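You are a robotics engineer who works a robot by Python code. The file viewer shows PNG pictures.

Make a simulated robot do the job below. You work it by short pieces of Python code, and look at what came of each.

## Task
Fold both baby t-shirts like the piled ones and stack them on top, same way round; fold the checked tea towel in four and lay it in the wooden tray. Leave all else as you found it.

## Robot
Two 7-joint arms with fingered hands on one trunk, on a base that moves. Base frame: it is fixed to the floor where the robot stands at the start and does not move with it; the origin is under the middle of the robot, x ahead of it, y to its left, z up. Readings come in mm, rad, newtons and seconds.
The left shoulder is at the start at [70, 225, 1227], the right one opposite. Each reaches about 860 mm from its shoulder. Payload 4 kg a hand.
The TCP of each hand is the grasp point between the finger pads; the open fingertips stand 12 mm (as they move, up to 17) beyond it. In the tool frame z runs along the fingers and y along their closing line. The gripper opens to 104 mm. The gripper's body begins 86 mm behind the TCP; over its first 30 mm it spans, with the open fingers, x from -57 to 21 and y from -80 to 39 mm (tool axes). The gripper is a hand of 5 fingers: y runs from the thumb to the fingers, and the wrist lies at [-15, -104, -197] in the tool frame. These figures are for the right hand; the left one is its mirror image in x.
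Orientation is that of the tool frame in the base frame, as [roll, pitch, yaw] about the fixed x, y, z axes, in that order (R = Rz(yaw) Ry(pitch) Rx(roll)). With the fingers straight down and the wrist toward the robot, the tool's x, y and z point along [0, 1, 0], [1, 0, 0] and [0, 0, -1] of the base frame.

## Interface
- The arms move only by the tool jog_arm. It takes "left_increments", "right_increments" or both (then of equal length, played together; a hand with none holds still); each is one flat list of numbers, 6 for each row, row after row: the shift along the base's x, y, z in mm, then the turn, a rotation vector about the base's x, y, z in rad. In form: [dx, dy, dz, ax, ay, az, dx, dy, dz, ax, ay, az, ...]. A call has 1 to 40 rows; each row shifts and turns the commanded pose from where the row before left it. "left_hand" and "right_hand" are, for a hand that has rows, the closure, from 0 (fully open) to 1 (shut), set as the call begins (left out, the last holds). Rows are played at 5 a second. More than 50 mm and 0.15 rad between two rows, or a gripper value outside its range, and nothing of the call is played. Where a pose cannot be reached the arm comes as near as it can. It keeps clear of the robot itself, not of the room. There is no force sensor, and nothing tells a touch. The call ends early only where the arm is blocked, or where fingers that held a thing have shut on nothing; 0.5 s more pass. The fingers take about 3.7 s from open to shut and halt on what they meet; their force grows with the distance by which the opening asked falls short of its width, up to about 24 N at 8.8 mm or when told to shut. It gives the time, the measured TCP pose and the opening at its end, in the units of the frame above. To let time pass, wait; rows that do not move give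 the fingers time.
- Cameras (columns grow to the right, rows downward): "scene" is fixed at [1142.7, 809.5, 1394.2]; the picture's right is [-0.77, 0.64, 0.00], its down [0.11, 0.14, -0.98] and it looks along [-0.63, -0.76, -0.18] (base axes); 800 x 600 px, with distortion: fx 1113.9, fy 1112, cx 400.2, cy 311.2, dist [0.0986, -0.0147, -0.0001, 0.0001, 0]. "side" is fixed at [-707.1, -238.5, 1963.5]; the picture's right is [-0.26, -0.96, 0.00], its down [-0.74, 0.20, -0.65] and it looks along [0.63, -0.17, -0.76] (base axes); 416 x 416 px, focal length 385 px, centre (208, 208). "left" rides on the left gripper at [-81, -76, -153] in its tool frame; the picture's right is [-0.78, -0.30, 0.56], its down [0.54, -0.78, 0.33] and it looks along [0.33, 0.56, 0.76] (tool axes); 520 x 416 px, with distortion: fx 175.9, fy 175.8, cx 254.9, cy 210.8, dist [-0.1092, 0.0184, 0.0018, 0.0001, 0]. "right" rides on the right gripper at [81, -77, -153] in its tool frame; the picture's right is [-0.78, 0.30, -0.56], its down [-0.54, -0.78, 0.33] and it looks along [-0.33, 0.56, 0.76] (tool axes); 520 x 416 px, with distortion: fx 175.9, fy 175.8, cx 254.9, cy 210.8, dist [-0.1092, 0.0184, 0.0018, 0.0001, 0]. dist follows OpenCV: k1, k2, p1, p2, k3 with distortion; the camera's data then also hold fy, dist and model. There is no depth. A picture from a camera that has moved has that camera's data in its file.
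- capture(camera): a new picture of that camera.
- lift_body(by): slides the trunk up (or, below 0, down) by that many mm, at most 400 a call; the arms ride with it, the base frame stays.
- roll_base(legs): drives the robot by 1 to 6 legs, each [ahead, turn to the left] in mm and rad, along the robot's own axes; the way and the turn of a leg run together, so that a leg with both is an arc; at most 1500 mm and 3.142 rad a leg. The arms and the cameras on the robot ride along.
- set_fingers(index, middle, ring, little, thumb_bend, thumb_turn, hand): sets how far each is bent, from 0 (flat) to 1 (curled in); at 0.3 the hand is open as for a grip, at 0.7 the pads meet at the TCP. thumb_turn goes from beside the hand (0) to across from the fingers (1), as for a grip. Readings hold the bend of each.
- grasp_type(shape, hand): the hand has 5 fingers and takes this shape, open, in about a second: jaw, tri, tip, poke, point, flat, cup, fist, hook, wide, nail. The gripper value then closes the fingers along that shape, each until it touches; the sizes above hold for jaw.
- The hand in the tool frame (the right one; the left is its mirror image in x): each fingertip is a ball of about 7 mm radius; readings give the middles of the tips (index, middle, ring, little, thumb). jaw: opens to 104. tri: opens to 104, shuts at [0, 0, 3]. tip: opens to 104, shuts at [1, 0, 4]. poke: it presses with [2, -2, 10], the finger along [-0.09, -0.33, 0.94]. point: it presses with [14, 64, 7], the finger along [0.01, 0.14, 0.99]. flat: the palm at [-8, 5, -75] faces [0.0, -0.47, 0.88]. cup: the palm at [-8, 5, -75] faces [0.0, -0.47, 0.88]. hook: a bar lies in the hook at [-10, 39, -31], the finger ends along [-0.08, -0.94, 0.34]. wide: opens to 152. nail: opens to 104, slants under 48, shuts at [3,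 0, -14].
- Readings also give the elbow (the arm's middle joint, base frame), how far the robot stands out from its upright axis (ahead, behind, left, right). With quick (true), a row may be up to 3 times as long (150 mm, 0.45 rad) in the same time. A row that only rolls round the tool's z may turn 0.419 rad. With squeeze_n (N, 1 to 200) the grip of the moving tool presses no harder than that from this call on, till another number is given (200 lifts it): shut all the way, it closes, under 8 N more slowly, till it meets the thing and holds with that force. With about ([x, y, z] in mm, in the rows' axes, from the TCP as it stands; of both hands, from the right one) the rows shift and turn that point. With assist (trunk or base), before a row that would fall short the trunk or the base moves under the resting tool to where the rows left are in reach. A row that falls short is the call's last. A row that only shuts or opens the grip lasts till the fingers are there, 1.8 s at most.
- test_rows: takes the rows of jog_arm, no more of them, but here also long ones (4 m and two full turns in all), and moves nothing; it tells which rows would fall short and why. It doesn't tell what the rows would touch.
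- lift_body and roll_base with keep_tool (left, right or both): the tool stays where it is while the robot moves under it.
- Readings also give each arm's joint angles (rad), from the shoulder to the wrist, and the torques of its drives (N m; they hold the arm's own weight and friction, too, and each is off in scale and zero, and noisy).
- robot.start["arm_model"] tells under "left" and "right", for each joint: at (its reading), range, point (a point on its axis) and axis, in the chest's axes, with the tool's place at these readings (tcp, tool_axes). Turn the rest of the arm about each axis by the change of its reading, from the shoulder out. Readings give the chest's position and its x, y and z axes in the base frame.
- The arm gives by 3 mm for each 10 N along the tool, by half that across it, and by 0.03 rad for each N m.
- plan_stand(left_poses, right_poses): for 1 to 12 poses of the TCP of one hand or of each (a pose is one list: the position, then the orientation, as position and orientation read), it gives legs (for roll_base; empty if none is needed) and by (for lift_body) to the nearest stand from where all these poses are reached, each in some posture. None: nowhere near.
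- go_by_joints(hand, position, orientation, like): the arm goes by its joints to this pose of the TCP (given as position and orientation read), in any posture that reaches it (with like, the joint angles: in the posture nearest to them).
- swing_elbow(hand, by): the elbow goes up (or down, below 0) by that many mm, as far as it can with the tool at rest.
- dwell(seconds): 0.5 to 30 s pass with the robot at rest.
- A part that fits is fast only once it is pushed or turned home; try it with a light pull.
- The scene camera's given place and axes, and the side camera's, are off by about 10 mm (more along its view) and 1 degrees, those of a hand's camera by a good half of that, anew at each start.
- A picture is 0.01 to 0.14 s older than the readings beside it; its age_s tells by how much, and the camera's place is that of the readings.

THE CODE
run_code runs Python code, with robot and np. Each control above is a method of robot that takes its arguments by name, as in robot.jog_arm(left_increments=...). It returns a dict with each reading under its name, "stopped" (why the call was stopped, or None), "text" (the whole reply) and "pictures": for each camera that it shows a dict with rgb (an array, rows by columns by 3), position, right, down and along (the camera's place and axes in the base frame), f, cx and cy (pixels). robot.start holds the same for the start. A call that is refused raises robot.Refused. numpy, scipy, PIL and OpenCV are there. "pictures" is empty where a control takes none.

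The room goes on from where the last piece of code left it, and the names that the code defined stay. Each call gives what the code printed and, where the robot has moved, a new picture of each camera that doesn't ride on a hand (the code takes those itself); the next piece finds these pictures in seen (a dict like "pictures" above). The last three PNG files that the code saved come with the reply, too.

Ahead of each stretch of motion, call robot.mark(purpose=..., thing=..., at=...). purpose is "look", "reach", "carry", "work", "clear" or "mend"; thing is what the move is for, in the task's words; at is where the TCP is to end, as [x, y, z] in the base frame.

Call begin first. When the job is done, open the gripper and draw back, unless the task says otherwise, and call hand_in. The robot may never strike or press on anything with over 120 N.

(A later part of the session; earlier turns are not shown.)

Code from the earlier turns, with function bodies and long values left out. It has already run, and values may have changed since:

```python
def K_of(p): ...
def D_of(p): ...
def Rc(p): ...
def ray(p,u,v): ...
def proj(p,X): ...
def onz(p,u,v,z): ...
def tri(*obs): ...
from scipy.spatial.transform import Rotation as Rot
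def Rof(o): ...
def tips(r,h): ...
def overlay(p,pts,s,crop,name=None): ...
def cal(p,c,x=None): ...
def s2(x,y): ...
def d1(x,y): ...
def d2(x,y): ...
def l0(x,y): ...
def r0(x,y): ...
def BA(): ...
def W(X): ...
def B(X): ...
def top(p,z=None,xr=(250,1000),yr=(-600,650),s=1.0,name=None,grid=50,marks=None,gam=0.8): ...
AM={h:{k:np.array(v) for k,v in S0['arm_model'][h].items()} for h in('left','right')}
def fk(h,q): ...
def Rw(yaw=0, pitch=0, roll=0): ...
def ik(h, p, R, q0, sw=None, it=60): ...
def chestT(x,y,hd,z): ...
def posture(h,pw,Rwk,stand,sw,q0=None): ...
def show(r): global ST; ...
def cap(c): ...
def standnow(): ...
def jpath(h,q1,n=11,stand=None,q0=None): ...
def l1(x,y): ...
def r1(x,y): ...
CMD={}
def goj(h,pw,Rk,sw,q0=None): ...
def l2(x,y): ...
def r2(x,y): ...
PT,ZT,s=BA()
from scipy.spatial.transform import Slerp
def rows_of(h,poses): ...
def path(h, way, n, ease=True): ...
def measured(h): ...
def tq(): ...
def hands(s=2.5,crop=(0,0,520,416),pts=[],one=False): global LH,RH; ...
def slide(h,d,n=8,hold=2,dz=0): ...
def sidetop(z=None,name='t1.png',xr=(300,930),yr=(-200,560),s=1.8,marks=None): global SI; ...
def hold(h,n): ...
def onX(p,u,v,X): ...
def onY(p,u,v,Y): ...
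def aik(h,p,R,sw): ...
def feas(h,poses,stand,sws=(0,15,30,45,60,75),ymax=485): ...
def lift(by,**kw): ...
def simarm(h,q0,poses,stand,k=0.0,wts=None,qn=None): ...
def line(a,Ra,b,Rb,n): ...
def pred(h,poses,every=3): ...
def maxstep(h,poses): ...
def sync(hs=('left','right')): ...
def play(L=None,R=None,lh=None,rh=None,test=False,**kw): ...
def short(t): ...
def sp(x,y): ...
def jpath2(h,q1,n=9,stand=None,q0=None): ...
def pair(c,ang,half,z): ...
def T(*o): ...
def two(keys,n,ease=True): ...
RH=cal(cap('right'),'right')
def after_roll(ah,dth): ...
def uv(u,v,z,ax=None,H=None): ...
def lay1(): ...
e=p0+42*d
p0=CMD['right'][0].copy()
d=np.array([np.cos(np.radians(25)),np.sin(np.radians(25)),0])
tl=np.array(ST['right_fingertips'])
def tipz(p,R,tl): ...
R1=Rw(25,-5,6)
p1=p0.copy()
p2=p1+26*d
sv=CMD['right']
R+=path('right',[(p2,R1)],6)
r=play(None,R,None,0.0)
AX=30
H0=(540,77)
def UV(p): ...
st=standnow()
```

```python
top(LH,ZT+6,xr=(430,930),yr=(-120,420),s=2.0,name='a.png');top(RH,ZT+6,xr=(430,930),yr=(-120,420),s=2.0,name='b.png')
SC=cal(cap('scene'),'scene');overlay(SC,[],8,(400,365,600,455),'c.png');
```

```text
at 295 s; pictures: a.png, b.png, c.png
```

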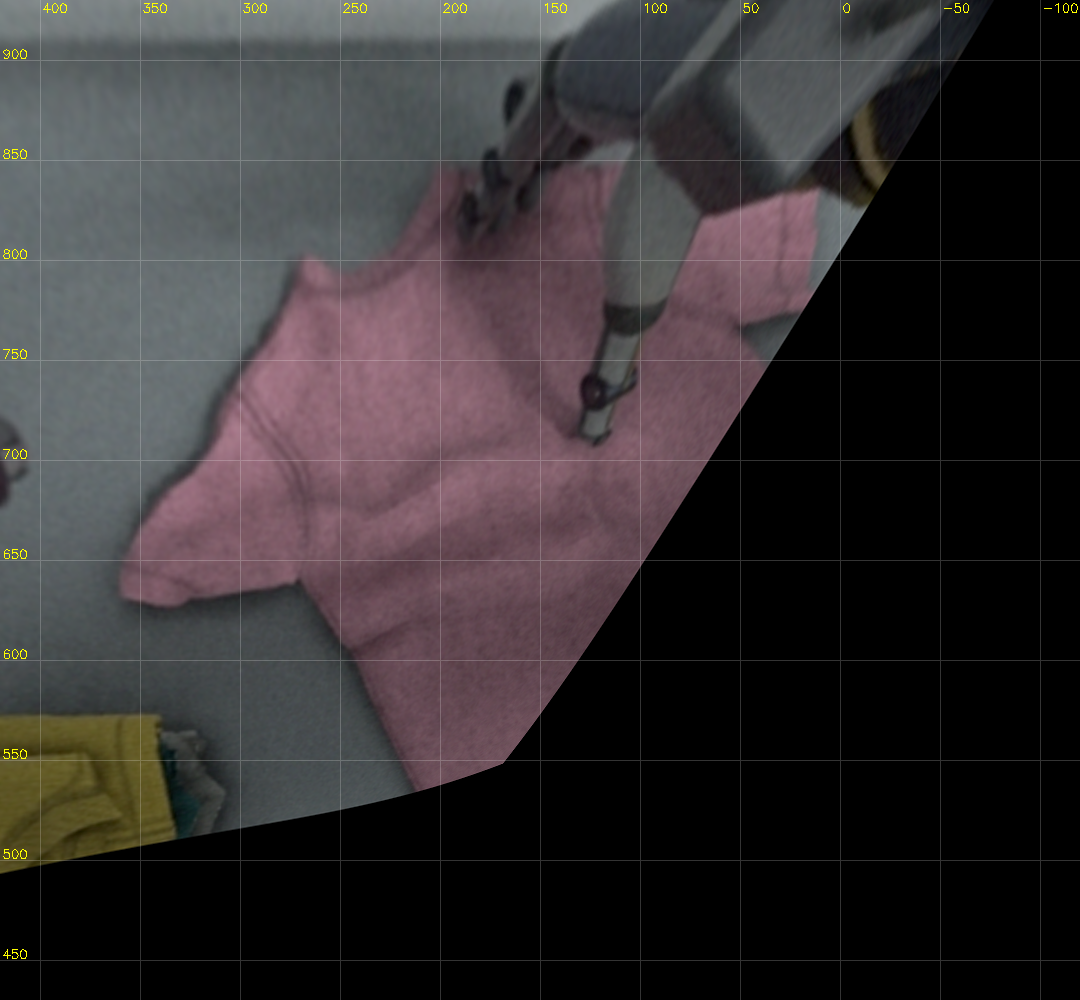

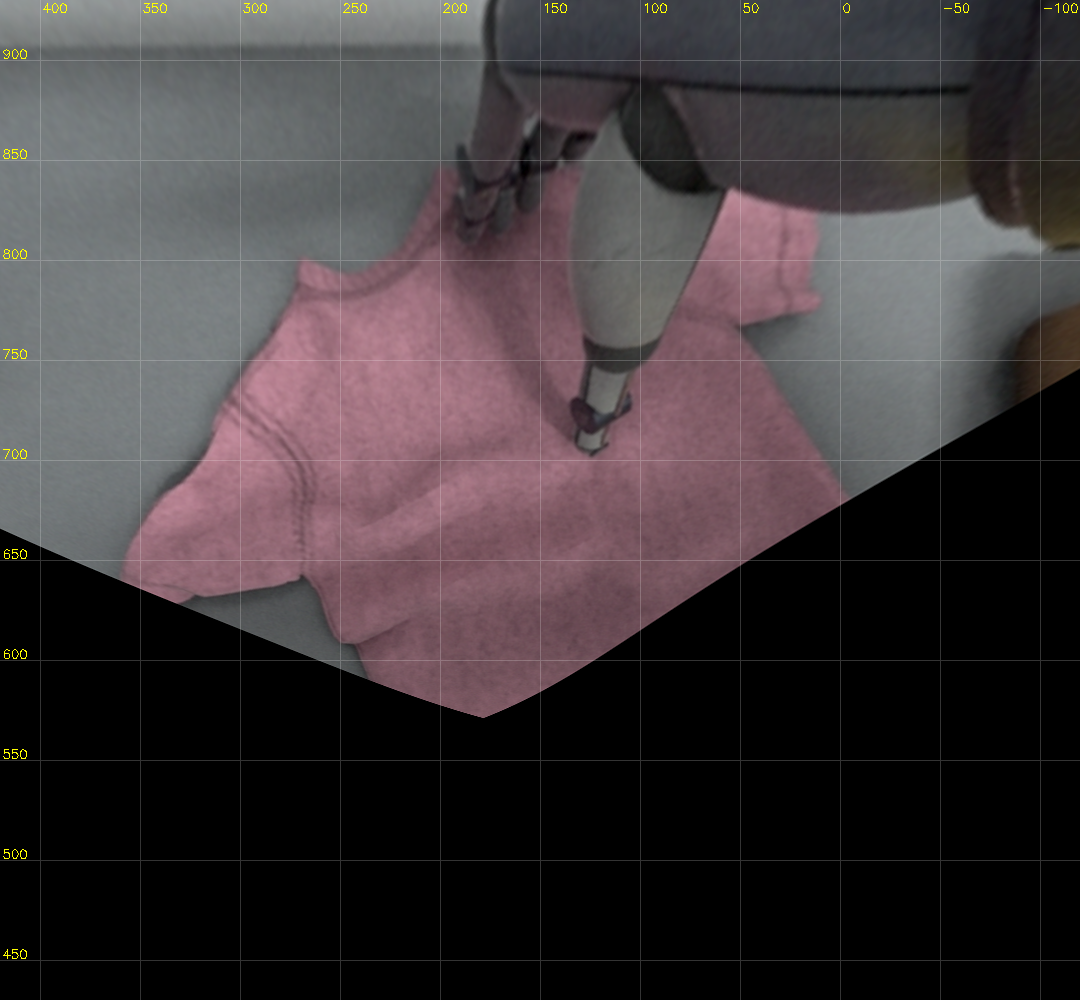

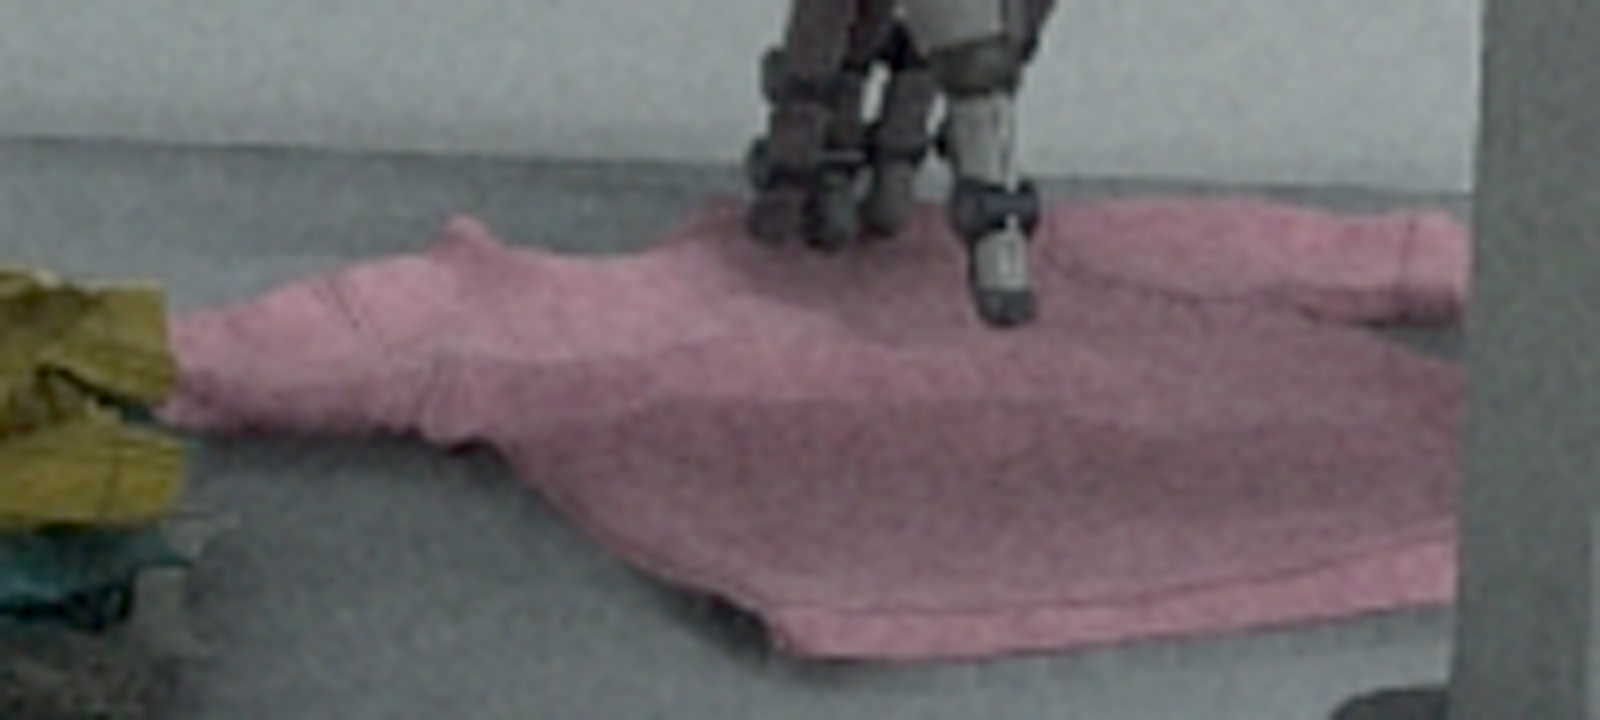

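```python
AX=28.3;H0=(540,77)
pl=np.array([632,348,793.5]);print(UV(pl))
pr=uv(18,120,793.5);print(pr)
Ll=path('left',[((650,352,900),Rw(-15,8,-8)),(pl+[0,0,35],Rw(-45,0,-8))],18)
Rr=path('right',[((755,158,835),Rw(28,0,6)),((640,170,870),Rw(70,3,4)),(pr+[0,0,35],Rw(115,1,3))],18)
print(maxstep('left',Ll),maxstep('right',Rr))
pred('left',Ll,6);pred('right',Rr,6)
print(play(Ll,Rr,test=True)[:100])
for z in (1288,1250,1220):
    s=(st[0],st[1],st[2],z)
    print(z,feas('left',[(pl,Rw(-45,0,-8)),(uv(222,72,900),Rw(-45,0,-12)),(uv(222,-42,805),Rw(-45,0,-15))],s),'|',feas('right',[(pr,Rw(115,0,3)),(uv(18,30,805),Rw(115,22,3))],s))
```

```text
[209.5 195. ]
[498.958 191.191 793.5  ]
(np.float64(9.6), np.float64(0.078)) (np.float64(20.4), np.float64(0.114))
    left 5 [655. 351. 923.] E [ 230.  511. 1074.] [ 0.65  0.62 -0.89  1.7   0.59 -0.87  0.55]
    left 11 [644. 352. 877.] E [ 257.  521. 1101.] [ 0.8   0.62 -1.06  1.41  1.27 -0.78 -0.24]
    left 17 [632. 348. 828.] E [ 289.  494. 1095.] [ 0.83  0.5  -1.09  1.13  1.52 -0.94 -0.78]
    right 5 [705. 163. 861.] E [ 506. -212. 1063.] [ 0.67  0.51 -0.95  1.53  0.7  -0.91  0.32]
    right 11 [589. 177. 864.] E [ 512. -231. 1076.] [ 0.7   0.58 -1.13  1.69  1.11 -0.89 -0.29]
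    right 17 [499. 191. 828.] E [ 511. -199. 1064.] [ 0.71  0.48 -1.27  1.65  1.28 -0.97 -0.72]
every row is in reach
left fingertips at the last pose, as now bent (base frame): [[-232.0, -684.0, 826.0], [-232.0, -701.0, 824.0], [-232.0, -717.0, 825.0], [-234.0, -734.0, 835.0], [-181.0, -691.0, 826.0]]
right fingertips at the last pose, as now bent (base frame): [[-166.0, -499.0, 827.0], [-171.0, -515.0, 825.0], [-175.0, -531.0, 828.0], [-184.0, -546.0, 846.0], [-278.0, -464.0, 825.0]]
every row is in reach
left fingertips at the last pose, as now bent (base frame): [[-232.0, -684.0, 
1288 XXXXXw XXXXXX ...... | XXXXXX XXXXXX
1250 XXXXww XXXXXX ...... | XXXXXX XXXXXX
1220 XXXXww XXXXXX ...... | XXXXXX XXXXXX
at 295 s; pictures: scene, side
```

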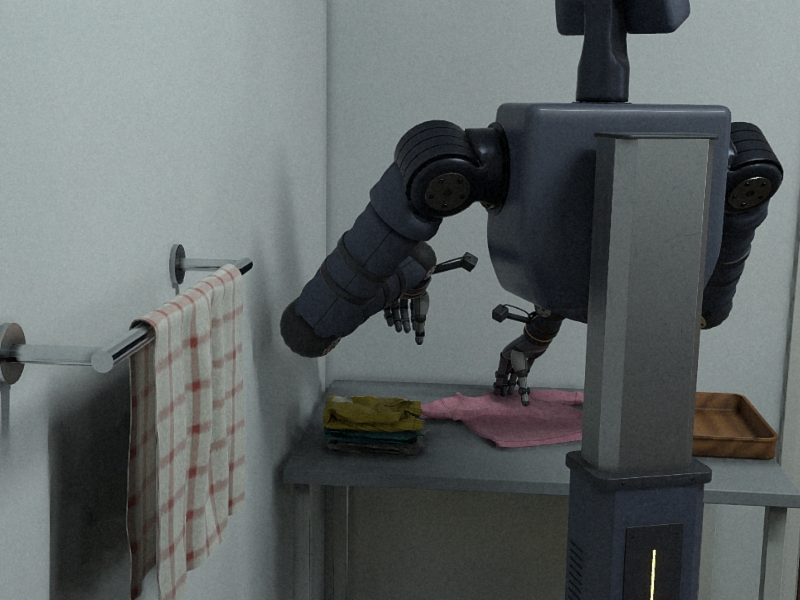

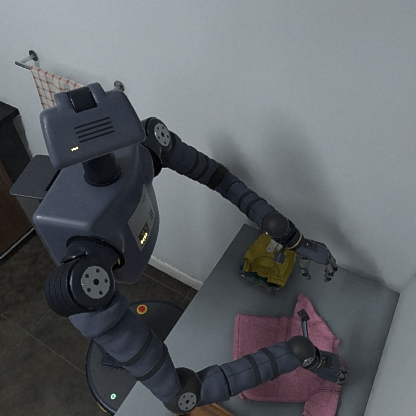

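```python
def wrist(h,p,R): return np.array(p,float)+R@np.array([-15 if h=='right' else 15,-104,-197.])
def shoulder(h,s):
    c,Rc_=chestT(*s);return c+Rc_@AM[h]['point'][1] if 'point' in AM[h] else None
print(AM['left'].keys())
def sw_dist(h,p,R,s):
    c,Rc_=chestT(*s);sh=c+Rc_@fk(h,ST[h+'_joint angles'])[2][1]
    return round(float(np.linalg.norm(wrist(h,p,R)-sh)))
def stand_after(ah,dth,z):
    s1,_=after_roll(ah,dth);return (s1[0],s1[1],s1[2],z)
for s in [stand_after(0,0,1288),stand_after(45,0,1288),stand_after(45,-6,1288),stand_after(45,-6,1250)]:
    print(np.round(s))
    for ypr in [(-45,0,-15),(-30,0,-8),(-30,10,-8),(-15,5,-8),(-45,10,0)]:
        print('  Lend',ypr,sw_dist('left',uv(222,-42,805),Rw(*ypr),s),'Lstart',feas('left',[(pl,Rw(*ypr))],s))
    for ypr in [(80,0,6),(90,0,6),(100,0,6),(70,0,6)]:
        print('  Rstart',ypr,sw_dist('right',uv(225,-192,794),Rw(*ypr),s),'Rend',sw_dist('right',uv(225,45,805),Rw(*ypr),s))
    print('  L at R hem',feas('left',[(uv(18,-120,794),Rw(-58,0,-3)),(uv(18,-30,805),Rw(-58,20,-3))],s),sw_dist('left',uv(18,-120,794),Rw(-58,0,-3),s))
```

```text
dict_keys(['at', 'range', 'point', 'axis', 'slides', 'tcp', 'tool_axes'])
[ 134.   48.   20. 1288.]
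  Lend (-45, 0, -15) 674 Lstart XXXXXX
  Lend (-30, 0, -8) 636 Lstart XXXXXw
  Lend (-30, 10, -8) 620 Lstart XXXXww
  Lend (-15, 5, -8) 610 Lstart XXXXww
  Lend (-45, 10, 0) 627 Lstart XXXXww
  Rstart (80, 0, 6) 646 Rend 598
  Rstart (90, 0, 6) 663 Rend 615
  Rstart (100, 0, 6) 679 Rend 632
  Rstart (70, 0, 6) 629 Rend 583
  L at R hem ..oXXX oXXXXX 581
[ 176.   63.   20. 1288.]
  Lend (-45, 0, -15) 637 Lstart XXXXww
  Lend (-30, 0, -8) 600 Lstart XXXXww
  Lend (-30, 10, -8) 585 Lstart XXXXww
  Lend (-15, 5, -8) 576 Lstart XXXXww
  Lend (-45, 10, 0) 592 Lstart XXXXww
  Rstart (80, 0, 6) 608 Rend 560
  Rstart (90, 0, 6) 624 Rend 576
  Rstart (100, 0, 6) 640 Rend 592
  Rstart (70, 0, 6) 591 Rend 545
  L at R hem ..oXXX oXXXXX 554
[ 177.   61.   14. 1288.]
  Lend (-45, 0, -15) 615 Lstart XXXXww
  Lend (-30, 0, -8) 578 Lstart XXXXww
  Lend (-30, 10, -8) 564 Lstart XXXwww
  Lend (-15, 5, -8) 554 Lstart XXXXww
  Lend (-45, 10, 0) 570 Lstart XXXwww
  Rstart (80, 0, 6) 626 Rend 581
  Rstart (90, 0, 6) 643 Rend 598
  Rstart (100, 0, 6) 659 Rend 614
  Rstart (70, 0, 6) 609 Rend 567
  L at R hem .oXXXX XXXXXX 535
[ 177.   61.   14. 1250.]
  Lend (-45, 0, -15) 597 Lstart XXXwww
  Lend (-30, 0, -8) 559 Lstart XXXwww
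  Lend (-30, 10, -8) 544 Lstart XXXwww
  Lend (-15, 5, -8) 534 Lstart XXXwww
  Lend (-45, 10, 0) 551 Lstart XXXwww
  Rstart (80, 0, 6) 609 Rend 564
  Rstart (90, 0, 6) 626 Rend 580
  Rstart (100, 0, 6) 643 Rend 597
  Rstart (70, 0, 6) 592 Rend 548
  L at R hem .oXXXX XXXXXX 514
at 295 s; pictures: none, as the robot has not moved
```

```python
s0=standnow();s1,C1=after_roll(45,0)
def arc(u0,v0,u1,v1,z0,z1,hgt,Ra,Rb,n):
    o=[];sl=Slerp([0,1],Rot.from_matrix([Ra,Rb]))
    for i in range(1,n+1):
        t=i/n;t=.5*t+.5*(3*t*t-2*t**3);th=np.pi*t
        f=.55*(1-np.cos(th))/2+.45*t
        o.append((uv(u0+(u1-u0)*min(1,f*1.6),v0+(v1-v0)*f,z0+(z1-z0)*t+hgt*np.sin(th)),sl(t).as_matrix()))
    return o
sv=dict(CMD)
for sw in (15,25,35):
    q,e,E,_,_=posture('left',*sv['left'],s0,sw,ST['left_joint angles'])
    print('sw',sw,e,E.round(0),q.round(2))
    CMD['left']=C1['left']
    P=path('left',[((660,354,890),Rw(-15,6,-8)),(pl+[0,0,35],Rw(-38,0,-8))],14)+[(pl,Rw(-38,0,-8))]+arc(215,177,222,-35,794,806,90,Rw(-38,0,-8),Rw(-38,3,-12),14)
    o=simarm('left',q,P,s1)
    for i in (3,7,11,14,18,22,28): print('    ',P[i][0].round(0),o[i][1].round(0),o[i][0].round(2))
    CMD.update(sv)
print(AM['left']['range'].round(2).tolist())
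```

```text
sw 15 0.03377802187128509 [220. 339. 977.] [ 0.28  0.08 -0.31  1.82  0.01 -1.15  0.35]
     [685. 358. 927.] [252. 394. 984.] [ 0.3   0.2  -0.32  1.79  0.32 -1.15  0.15]
     [660. 354. 890.] [249. 435. 999.] [ 0.35  0.33 -0.37  1.66  0.71 -1.15 -0.18]
     [639. 350. 845.] [ 259.  450. 1010.] [ 0.41  0.37 -0.46  1.49  0.94 -1.19 -0.53]
     [632. 348. 794.] [ 266.  441. 1008.] [ 0.41  0.34 -0.5   1.32  1.   -1.14 -0.72]
     [666. 301. 859.] [ 302.  429. 1017.] [ 0.51  0.26 -0.53  1.4   0.93 -1.24 -0.54]
     [713. 223. 888.] [ 355.  385. 1032.] [ 0.63  0.09 -0.6   1.28  0.85 -1.23 -0.43]
     [752. 151. 806.] [ 396.  317. 1052.] [ 0.71 -0.15 -0.62  0.75  0.87 -0.93 -0.64]
sw 25 0.0063981633177263575 [219. 380. 987.] [ 0.33  0.2  -0.43  1.82  0.05 -1.15  0.51]
     [685. 358. 927.] [250. 433. 998.] [ 0.35  0.33 -0.45  1.79  0.36 -1.1   0.3 ]
     [660. 354. 890.] [ 248.  471. 1018.] [ 0.41  0.45 -0.52  1.66  0.78 -1.06 -0.07]
     [639. 350. 845.] [ 260.  480. 1028.] [ 0.47  0.47 -0.62  1.49  1.04 -1.09 -0.45]
     [632. 348. 794.] [ 268.  468. 1023.] [ 0.47  0.42 -0.65  1.32  1.1  -1.04 -0.66]
     [666. 301. 859.] [ 304.  457. 1033.] [ 0.58  0.35 -0.68  1.4   1.04 -1.15 -0.47]
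     [713. 223. 888.] [ 359.  411. 1045.] [ 0.69  0.16 -0.74  1.28  0.96 -1.15 -0.37]
     [752. 151. 806.] [ 400.  331. 1058.] [ 0.74 -0.11 -0.76  0.75  0.99 -0.89 -0.6 ]
sw 35 0.0005171914266384192 [ 221.  418. 1003.] [ 0.4   0.32 -0.56  1.82  0.09 -1.14  0.66]
     [685. 358. 927.] [ 252.  469. 1019.] [ 0.42  0.44 -0.59  1.79  0.4  -1.05  0.45]
     [660. 354. 890.] [ 251.  502. 1042.] [ 0.49  0.55 -0.69  1.66  0.84 -0.96  0.04]
     [639. 350. 845.] [ 265.  506. 1051.] [ 0.55  0.55 -0.79  1.49  1.12 -0.98 -0.39]
     [632. 348. 794.] [ 273.  491. 1042.] [ 0.55  0.5  -0.82  1.32  1.2  -0.95 -0.61]
     [666. 301. 859.] [ 309.  481. 1053.] [ 0.65  0.43 -0.84  1.4   1.13 -1.05 -0.41]
     [713. 223. 888.] [ 365.  434. 1062.] [ 0.76  0.23 -0.89  1.28  1.06 -1.06 -0.31]
     [752. 151. 806.] [ 405.  344. 1065.] [ 0.78 -0.07 -0.91  0.75  1.11 -0.83 -0.56]
[[-1.15, 2.97], [-0.4, 2.57], [-2.57, 2.57], [0.03, 2.51], [-2.86, 2.86], [-2.01, 2.01], [-3.0, 3.0]]
at 295 s; pictures: none, as the robot has not moved
```

```python
Rr=path('right',[((758,156,832),Rw(27,-2,6)),((690,160,868),Rw(48,2,5)),((580,165,880),Rw(75,3,4))],11)
print(maxstep('right',Rr))
robot.mark(purpose='reach',thing='pink baby t-shirt',at=B(pr).tolist())
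r=play(None,Rr,None,0.6)
r=robot.swing_elbow(hand='left',by=-60);show(r)
r=robot.roll_base(legs=[[45,0]]);show(r);sync()
hands(2.2)
sidetop(xr=(430,930),yr=(-120,420),s=2.0);
```

```text
(np.float64(24.4), np.float64(0.108))
t 298.0 stopped None
left W [659.9 344.8 945.5] yaw/pitch/roll [18.2 14.9 -8. ] open 36.3 elbow [ 232.  474. 1041.] q [ 0.55  0.49 -0.8   1.82  0.15 -1.12  0.92]
right W [579.3 163.4 880.1] yaw/pitch/roll [75.   3.   4.2] open 41.8 elbow [ 496. -254. 1069.] q [ 0.62  0.64 -1.07  1.86  0.88 -0.92  0.05]
chest [ 133.7   48.  1287.6] 19.8 base [133.3  49. ] 19.7
left err [-0.1 -0.2  0.5] [-0.   0.1  0.2] tipsW z [948.8 946.8 947.9 958.9 936.2]
right err [-0.7 -1.6  0.1] [0.1 0.2 0. ] tipsW z [878.8 876.7 879.4 890.7 875.7]
t 299.1 stopped None
left W [659.7 344.3 945.4] yaw/pitch/roll [18.2 14.8 -8. ] open 36.3 elbow [219. 377. 986.] q [ 0.33  0.2  -0.42  1.82  0.05 -1.16  0.5 ]
right W [579.6 163.3 880.2] yaw/pitch/roll [75.   3.   4.2] open 41.8 elbow [ 496. -254. 1070.] q [ 0.62  0.64 -1.07  1.85  0.88 -0.92  0.05]
chest [ 133.7   47.2 1288.3] 19.8 base [133.3  49. ] 19.7
t 300.6 stopped None
left W [703.2 360.3 945.2] yaw/pitch/roll [18.2 14.9 -8. ] open 36.3 elbow [263. 393. 986.] q [ 0.33  0.2  -0.42  1.82  0.05 -1.15  0.5 ]
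right W [622.7 179.4 879.8] yaw/pitch/roll [75.   3.   4.2] open 41.8 elbow [ 539. -238. 1069.] q [ 0.62  0.64 -1.07  1.85  0.88 -0.92  0.05]
chest [ 176.7   63.4 1288.2] 19.8 base [179.8  63.7] 19.8
at 301 s; pictures: scene, side, left.png, right.png, t1.png
```

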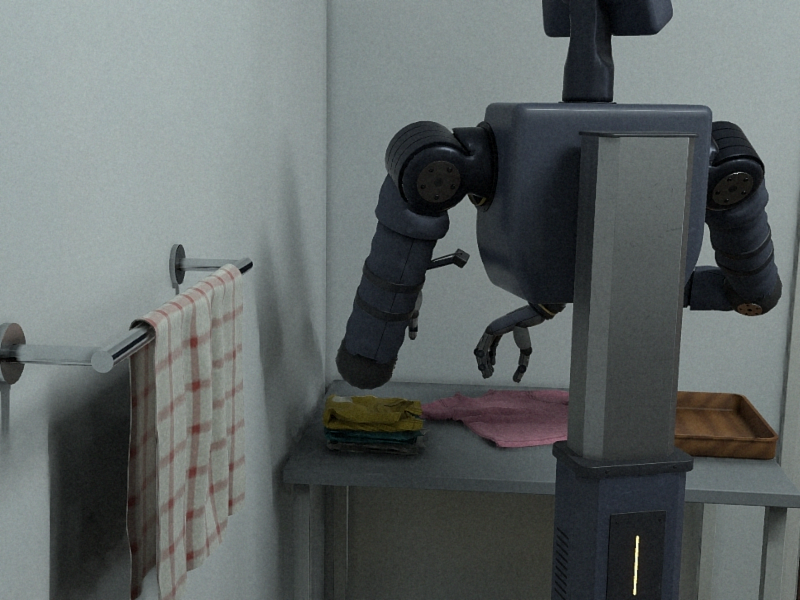

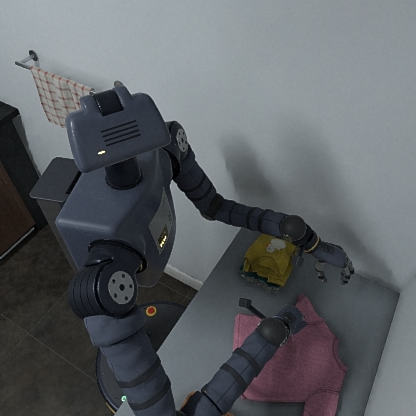

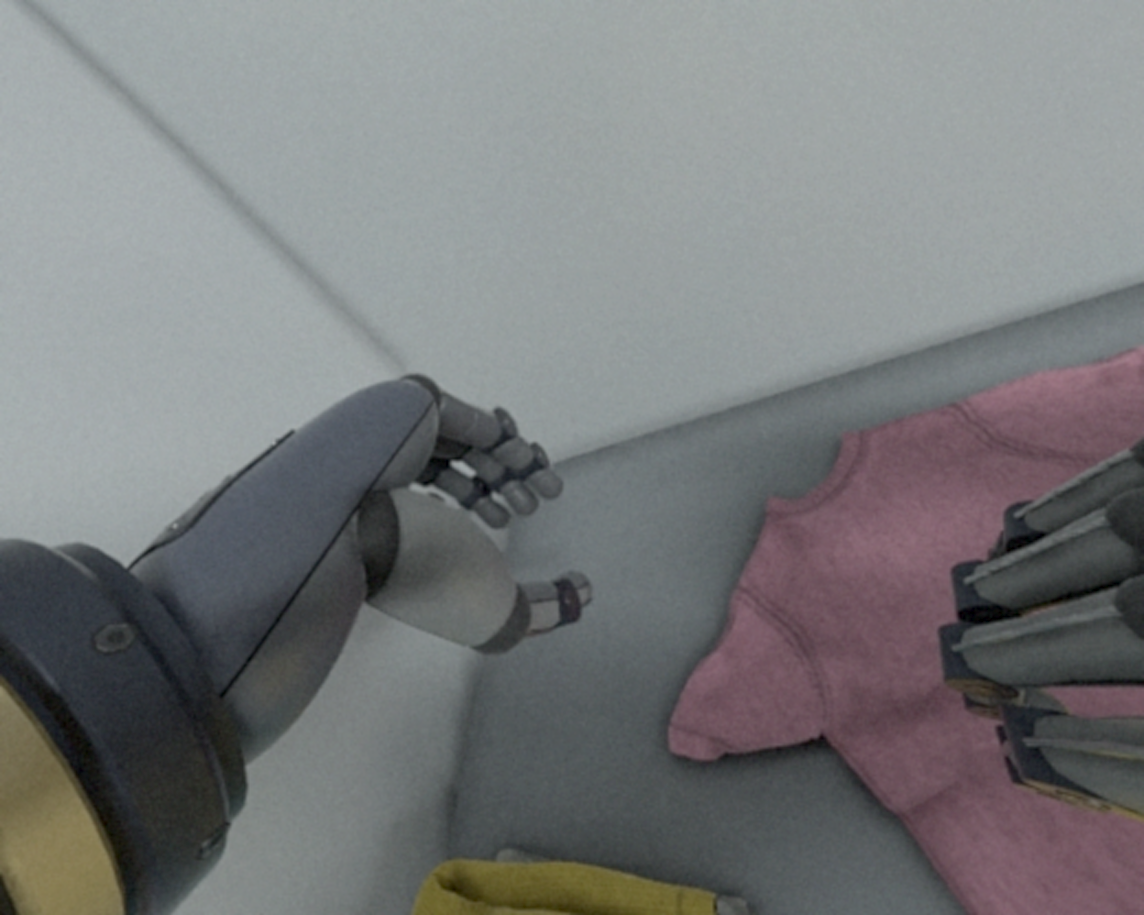

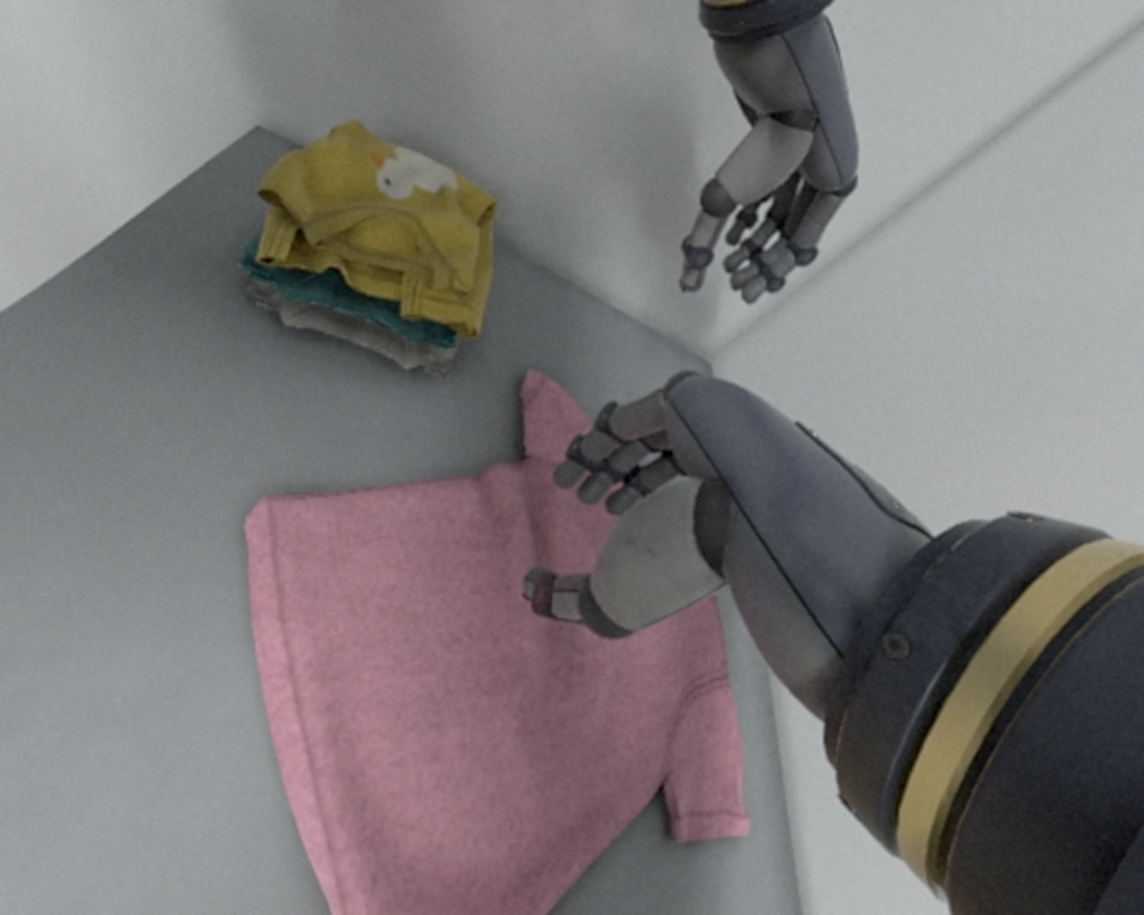

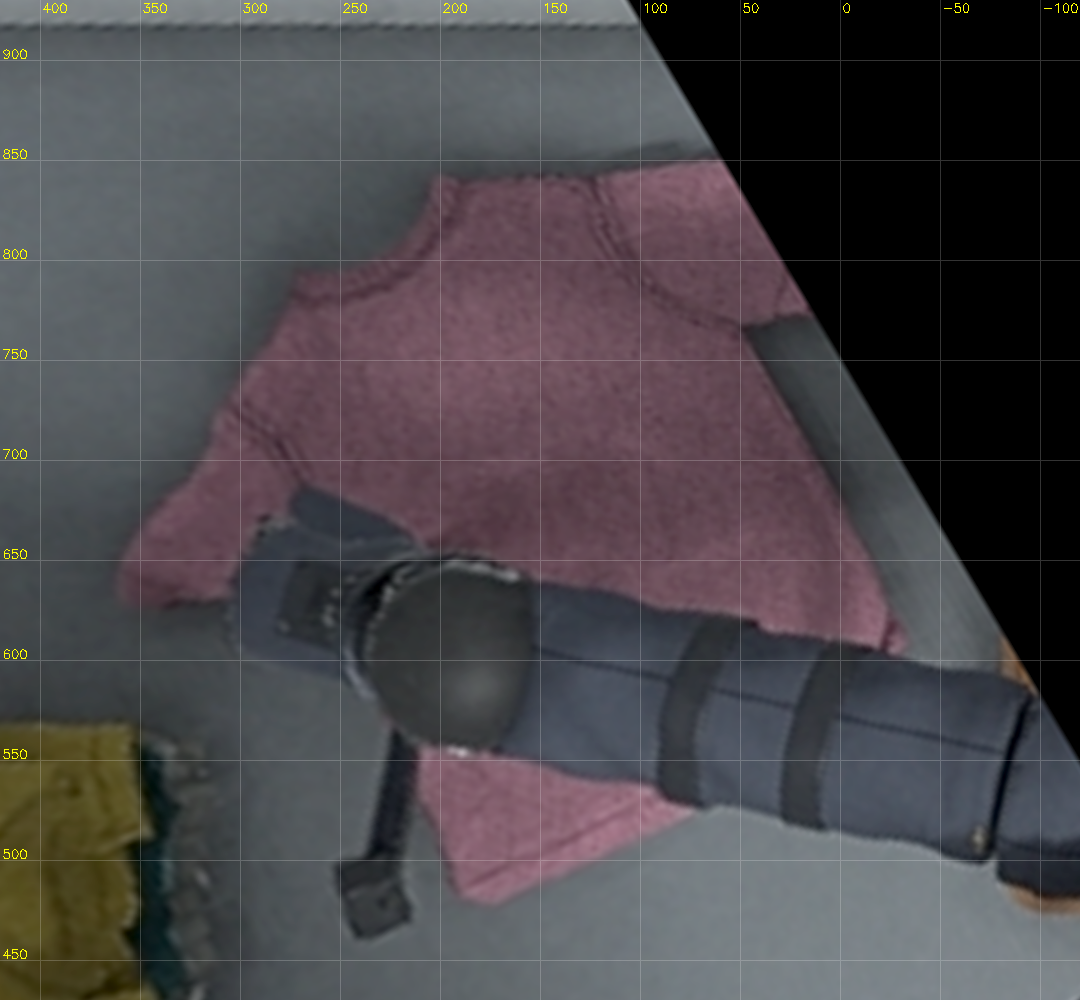

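```python
overlay(RH,[],8,(100,45,240,180),'a.png')
top(RH,ZT+6,xr=(430,930),yr=(-120,420),s=2.0,name='b.png')
SC=cal(cap('scene'),'scene');overlay(SC,[],7,(300,340,470,470),'c.png');
```

```text
at 301 s; pictures: a.png, b.png, c.png
```

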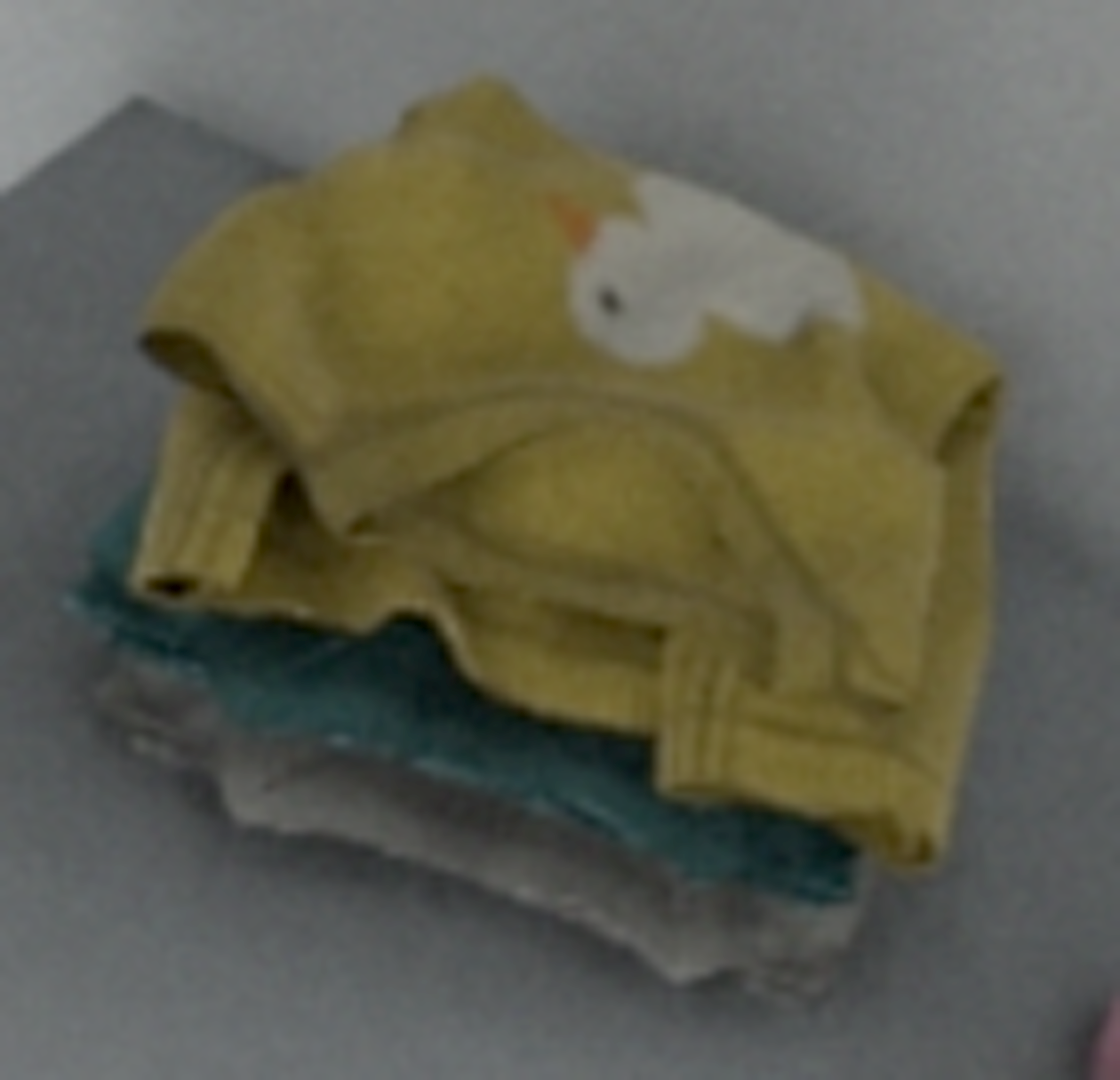

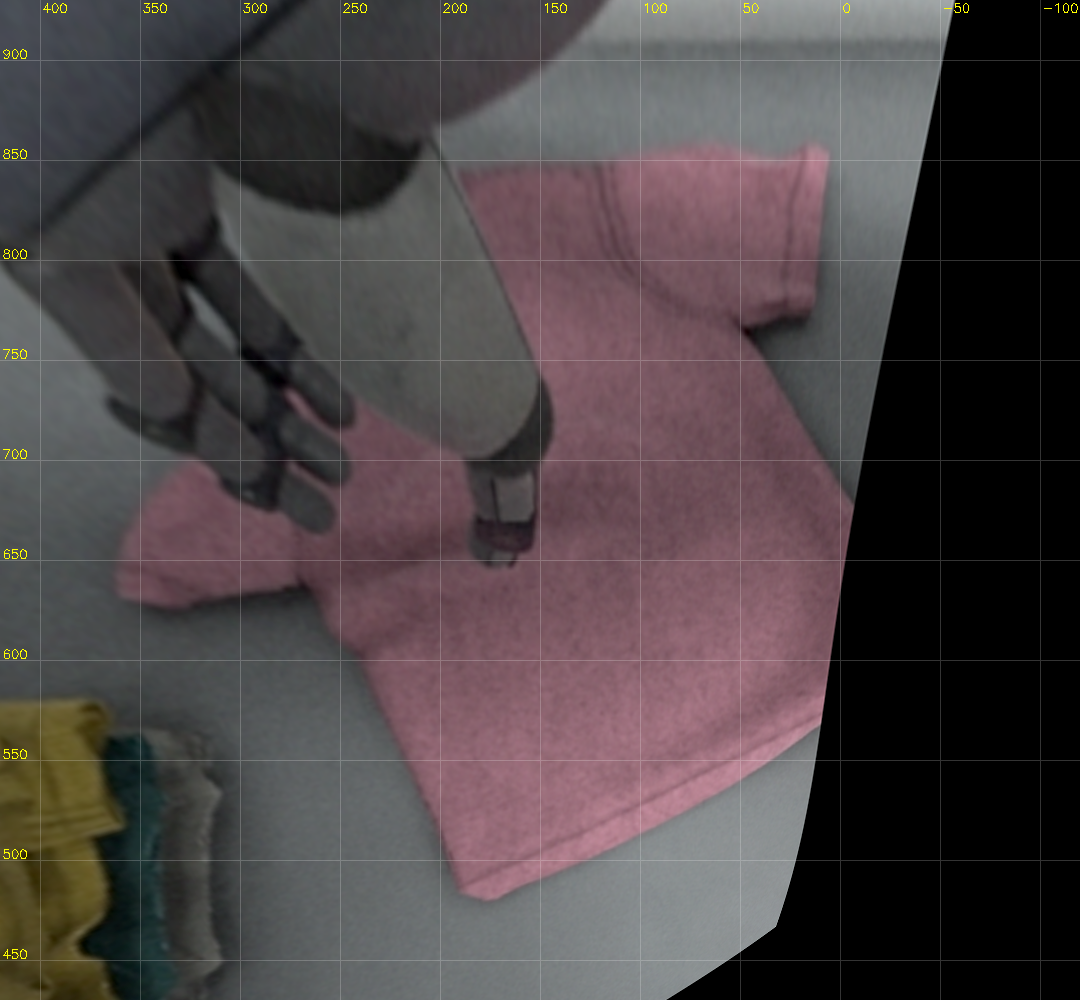

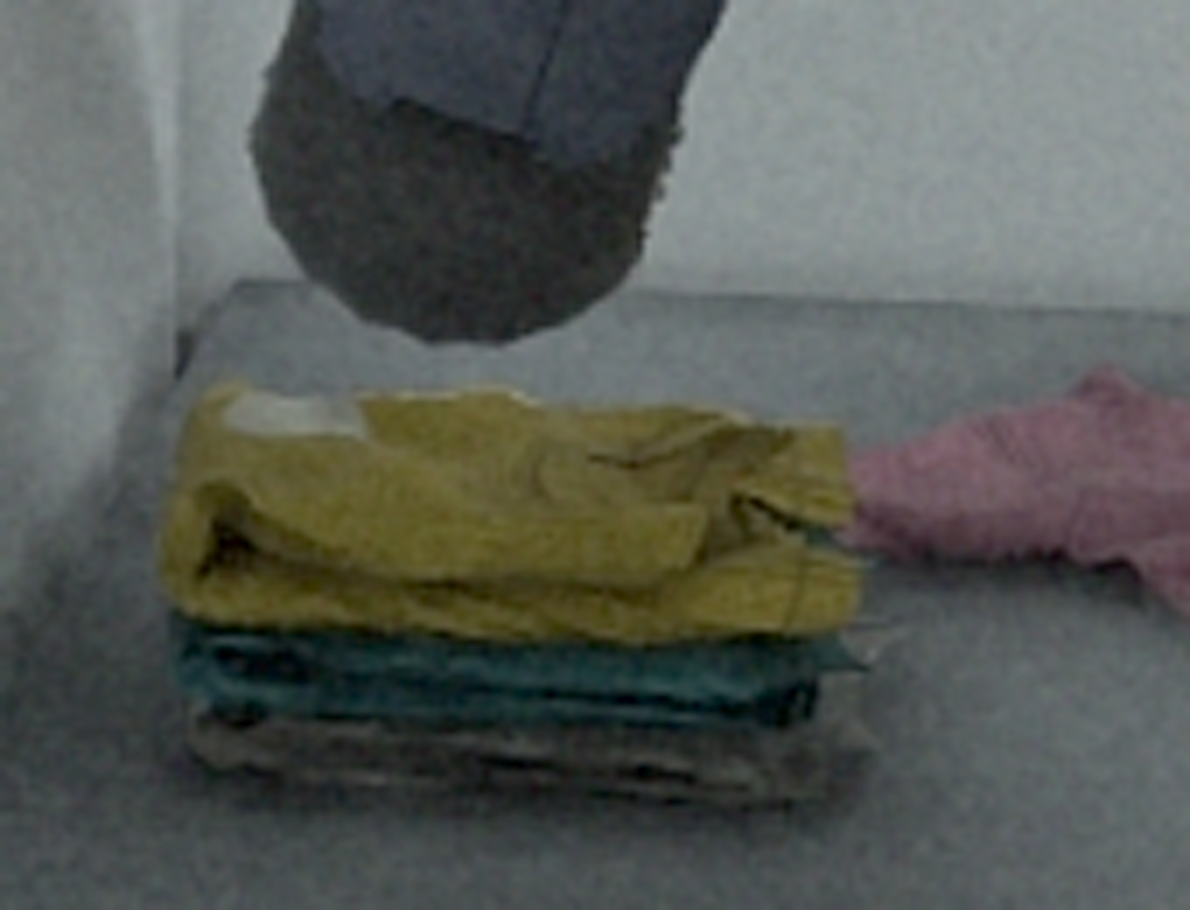

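```python
pl=np.array([633,348,793.5]);pr=uv(18,120,793.5)
Ll=path('left',[((665,355,890),Rw(-12,6,-8)),(pl+[0,0,30],Rw(-40,0,-8))],12)
Rr=path('right',[((540,186,865),Rw(102,2,4)),(pr+[0,0,30],Rw(114,1,4))],12)
print(maxstep('left',Ll),maxstep('right',Rr))
pred('left',Ll,4);pred('right',Rr,6)
t=play(Ll,Rr,test=True)
if 'every row is in reach' in t:
    r=play(Ll,Rr,0.6,0.6)
    print(W(tips(r,'left')).round(1));print(W(tips(r,'right')).round(1))
    def drop(h,z=786): 
        a=W(tips(ST,h));a[:,2]=z;return list(B(a[[0,1,2,4]]))
    hands(3.5,(130,100,430,340),drop('left')+drop('right'))
```

```text
(np.float64(14.9), np.float64(0.109)) (np.float64(16.4), np.float64(0.071))
    left 3 [681. 358. 916.] E [ 250.  439. 1001.] [ 0.36  0.35 -0.46  1.76  0.44 -1.09  0.23]
    left 7 [653. 353. 867.] E [ 254.  475. 1023.] [ 0.44  0.46 -0.56  1.58  0.9  -1.06 -0.24]
    left 11 [633. 348. 824.] E [ 271.  477. 1030.] [ 0.5   0.45 -0.65  1.39  1.12 -1.11 -0.63]
    right 5 [564. 184. 872.] E [ 546. -231. 1074.] [ 0.66  0.62 -1.18  1.87  1.08 -0.93 -0.27]
    right 11 [499. 191. 824.] E [ 542. -203. 1057.] [ 0.65  0.53 -1.31  1.78  1.18 -0.94 -0.59]
every row is in reach
left fingertips at the last pose, as now bent (base frame): [[-233.0, -687.0, 821.0], [-232.0, -704.0, 818.0], [-230.0, -720.0, 820.0], [-231.0, -737.0, 830.0], [-182.0, -689.0, 821.0]]
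right fingertips at the last pose, as now bent (base frame): [[-193.0, -490.0, 820.0], [-199.0, -506.0, 819.0], [-205.0, -522.0, 822.0], [-210.0, -537.0, 833.0], [-248.0, -476.0, 820.0]]
t 303.4 stopped None
left W [633.  348.1 824.1] yaw/pitch/roll [-39.9   0.2  -7.8] open 41.2 elbow [ 270.  475. 1029.] q [ 0.49  0.44 -0.64  1.4   1.11 -1.12 -0.63]
right W [498.1 191.1 823.7] yaw/pitch/roll [114.    1.3   4.1] open 41.8 elbow [ 541. -203. 1056.] q [ 0.65  0.53 -1.3   1.78  1.18 -0.94 -0.6 ]
chest [ 176.5   63.6 1288.2] 19.8 base [179.7  63.6] 19.8
left err [-0.   0.1  0.6] [ 0.  -0.3  0.1] tipsW z [820.9 818.3 819.9 830.4 820.8]
right err [-0.9 -0.1  0.2] [ 0.2  0.2 -0. ] tipsW z [821.6 819.5 822.1 833.5 820.2]
[[649.4 325.4 820.9]
 [661.1 337.8 818.3]
 [671.5 350.7 819.9]
 [684.3 362.8 830.4]
 [610.1 366.7 820.8]]
[[481.2 214.7 821.6]
 [495.8 221.4 819.5]
 [510.3 229.  822.1]
 [525.2 235.6 833.5]
 [509.4 165.6 820.2]]
at 303 s; pictures: scene, side, left.png, right.png
```

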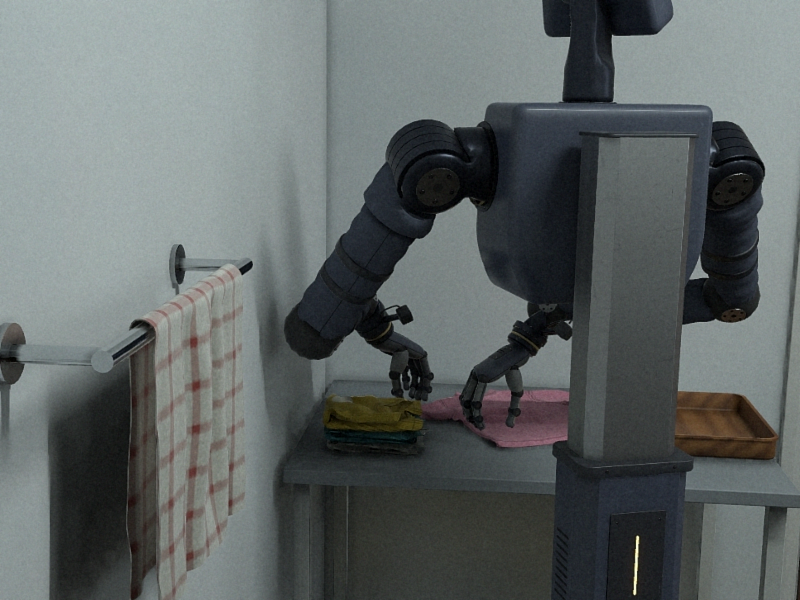

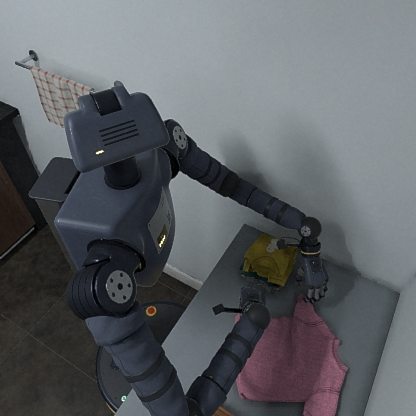

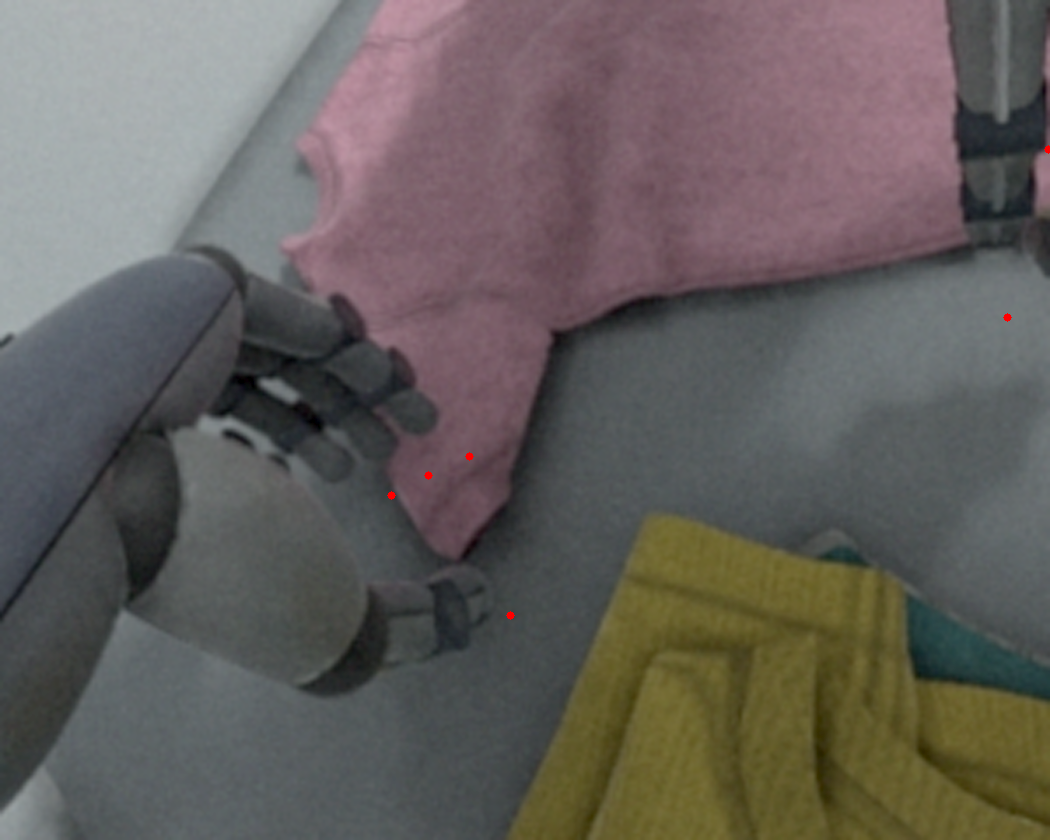

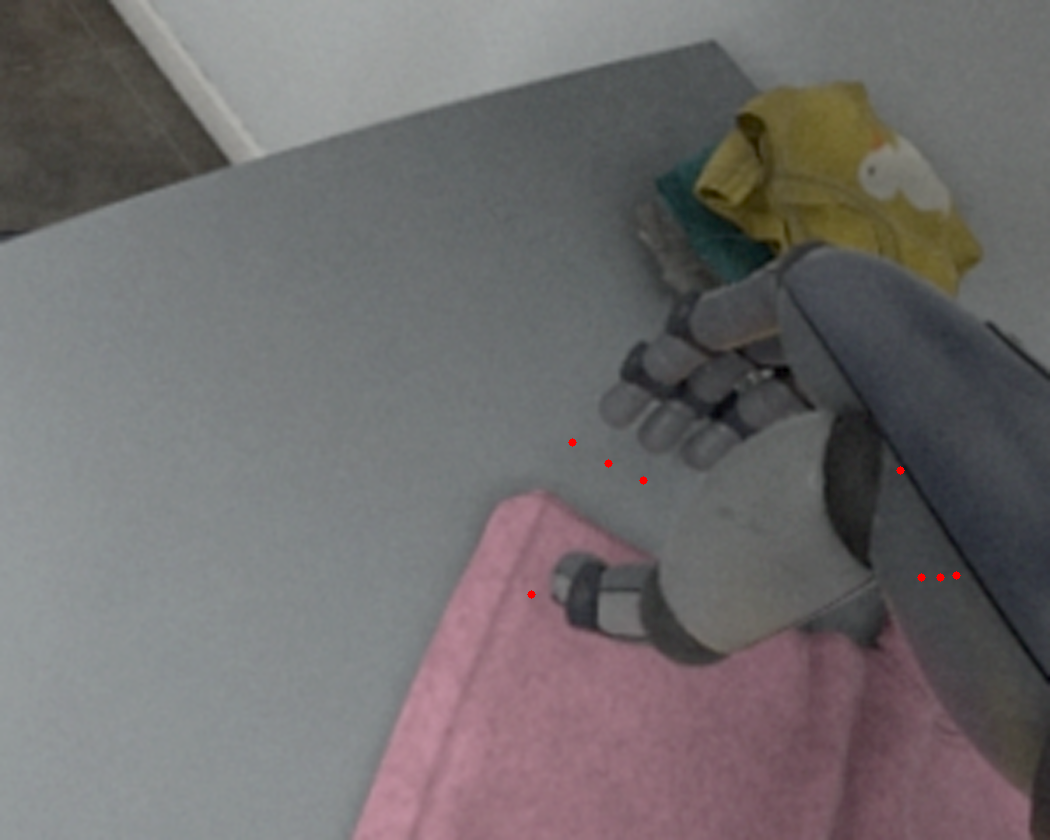

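```python
pl=np.array([639,346,794.3]);pr=uv(19,120,793.6)
robot.mark(purpose='reach',thing='pink baby t-shirt',at=B(pl).tolist())
r=play(path('left',[(pl,Rw(-40,0.5,-8))],4),path('right',[(pr,Rw(114,1.5,4))],4),0.6,0.6)
r=play(slide('left',18,8,2),slide('right',-17,8,2),1.0,1.0)
print(W(tips(r,'left')).round(1));print(W(tips(r,'right')).round(1))
hands(3.5,(130,100,430,340))
```

```text
t 304.6 stopped None
left W [638.7 345.8 794.8] yaw/pitch/roll [-39.8   0.2  -7.9] open 41.2 elbow [ 277.  463. 1024.] q [ 0.49  0.4  -0.65  1.29  1.11 -1.06 -0.7 ]
right W [499.4 191.9 794.2] yaw/pitch/roll [113.9   1.3   4.1] open 41.8 elbow [ 533. -198. 1047.] q [ 0.62  0.5  -1.32  1.69  1.18 -0.9  -0.67]
chest [ 176.4   63.3 1288.3] 19.8 base [179.7  63.6] 19.8
left err [-0.3 -0.2  0.5] [0.3 0.2 0.2] tipsW z [791.6 788.9 790.6 801.  791.5]
right err [-0.4  0.2  0.6] [-0.2  0.  -0.1] tipsW z [792.1 790.  792.6 804.  790.9]
t 307.1 stopped None
left W [652.3 334.1 794.9] yaw/pitch/roll [-39.8   0.6  -8.1] open 0.0 elbow [ 290.  455. 1024.] q [ 0.52  0.36 -0.66  1.24  1.1  -1.06 -0.71]
right W [506.2 175.8 794.4] yaw/pitch/roll [114.    1.3   4.1] open 0.0 elbow [ 533. -212. 1052.] q [ 0.61  0.55 -1.31  1.71  1.22 -0.89 -0.7 ]
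chest [ 176.4   63.1 1288.2] 19.8 base [179.7  63.6] 19.8
left err [-0.5 -0.3  0.6] [-0.1 -0.   0.2] tipsW z [791.9 790.1 791.1 800.7 789.8]
right err [-0.6 -0.3  0.8] [-0.2  0.  -0. ] tipsW z [790.2 789.2 792.6 803.7 791. ]
[[650.2 327.3 791.9]
 [660.7 342.  790.1]
 [668.9 354.4 791.1]
 [682.1 366.5 800.7]
 [647.3 339.1 789.8]]
[[499.  176.8 790.2]
 [517.1 179.2 789.2]
 [530.9 186.9 792.6]
 [545.5 194.4 803.7]
 [509.9 166.8 791. ]]
at 307 s; pictures: scene, side, left.png, right.png
```

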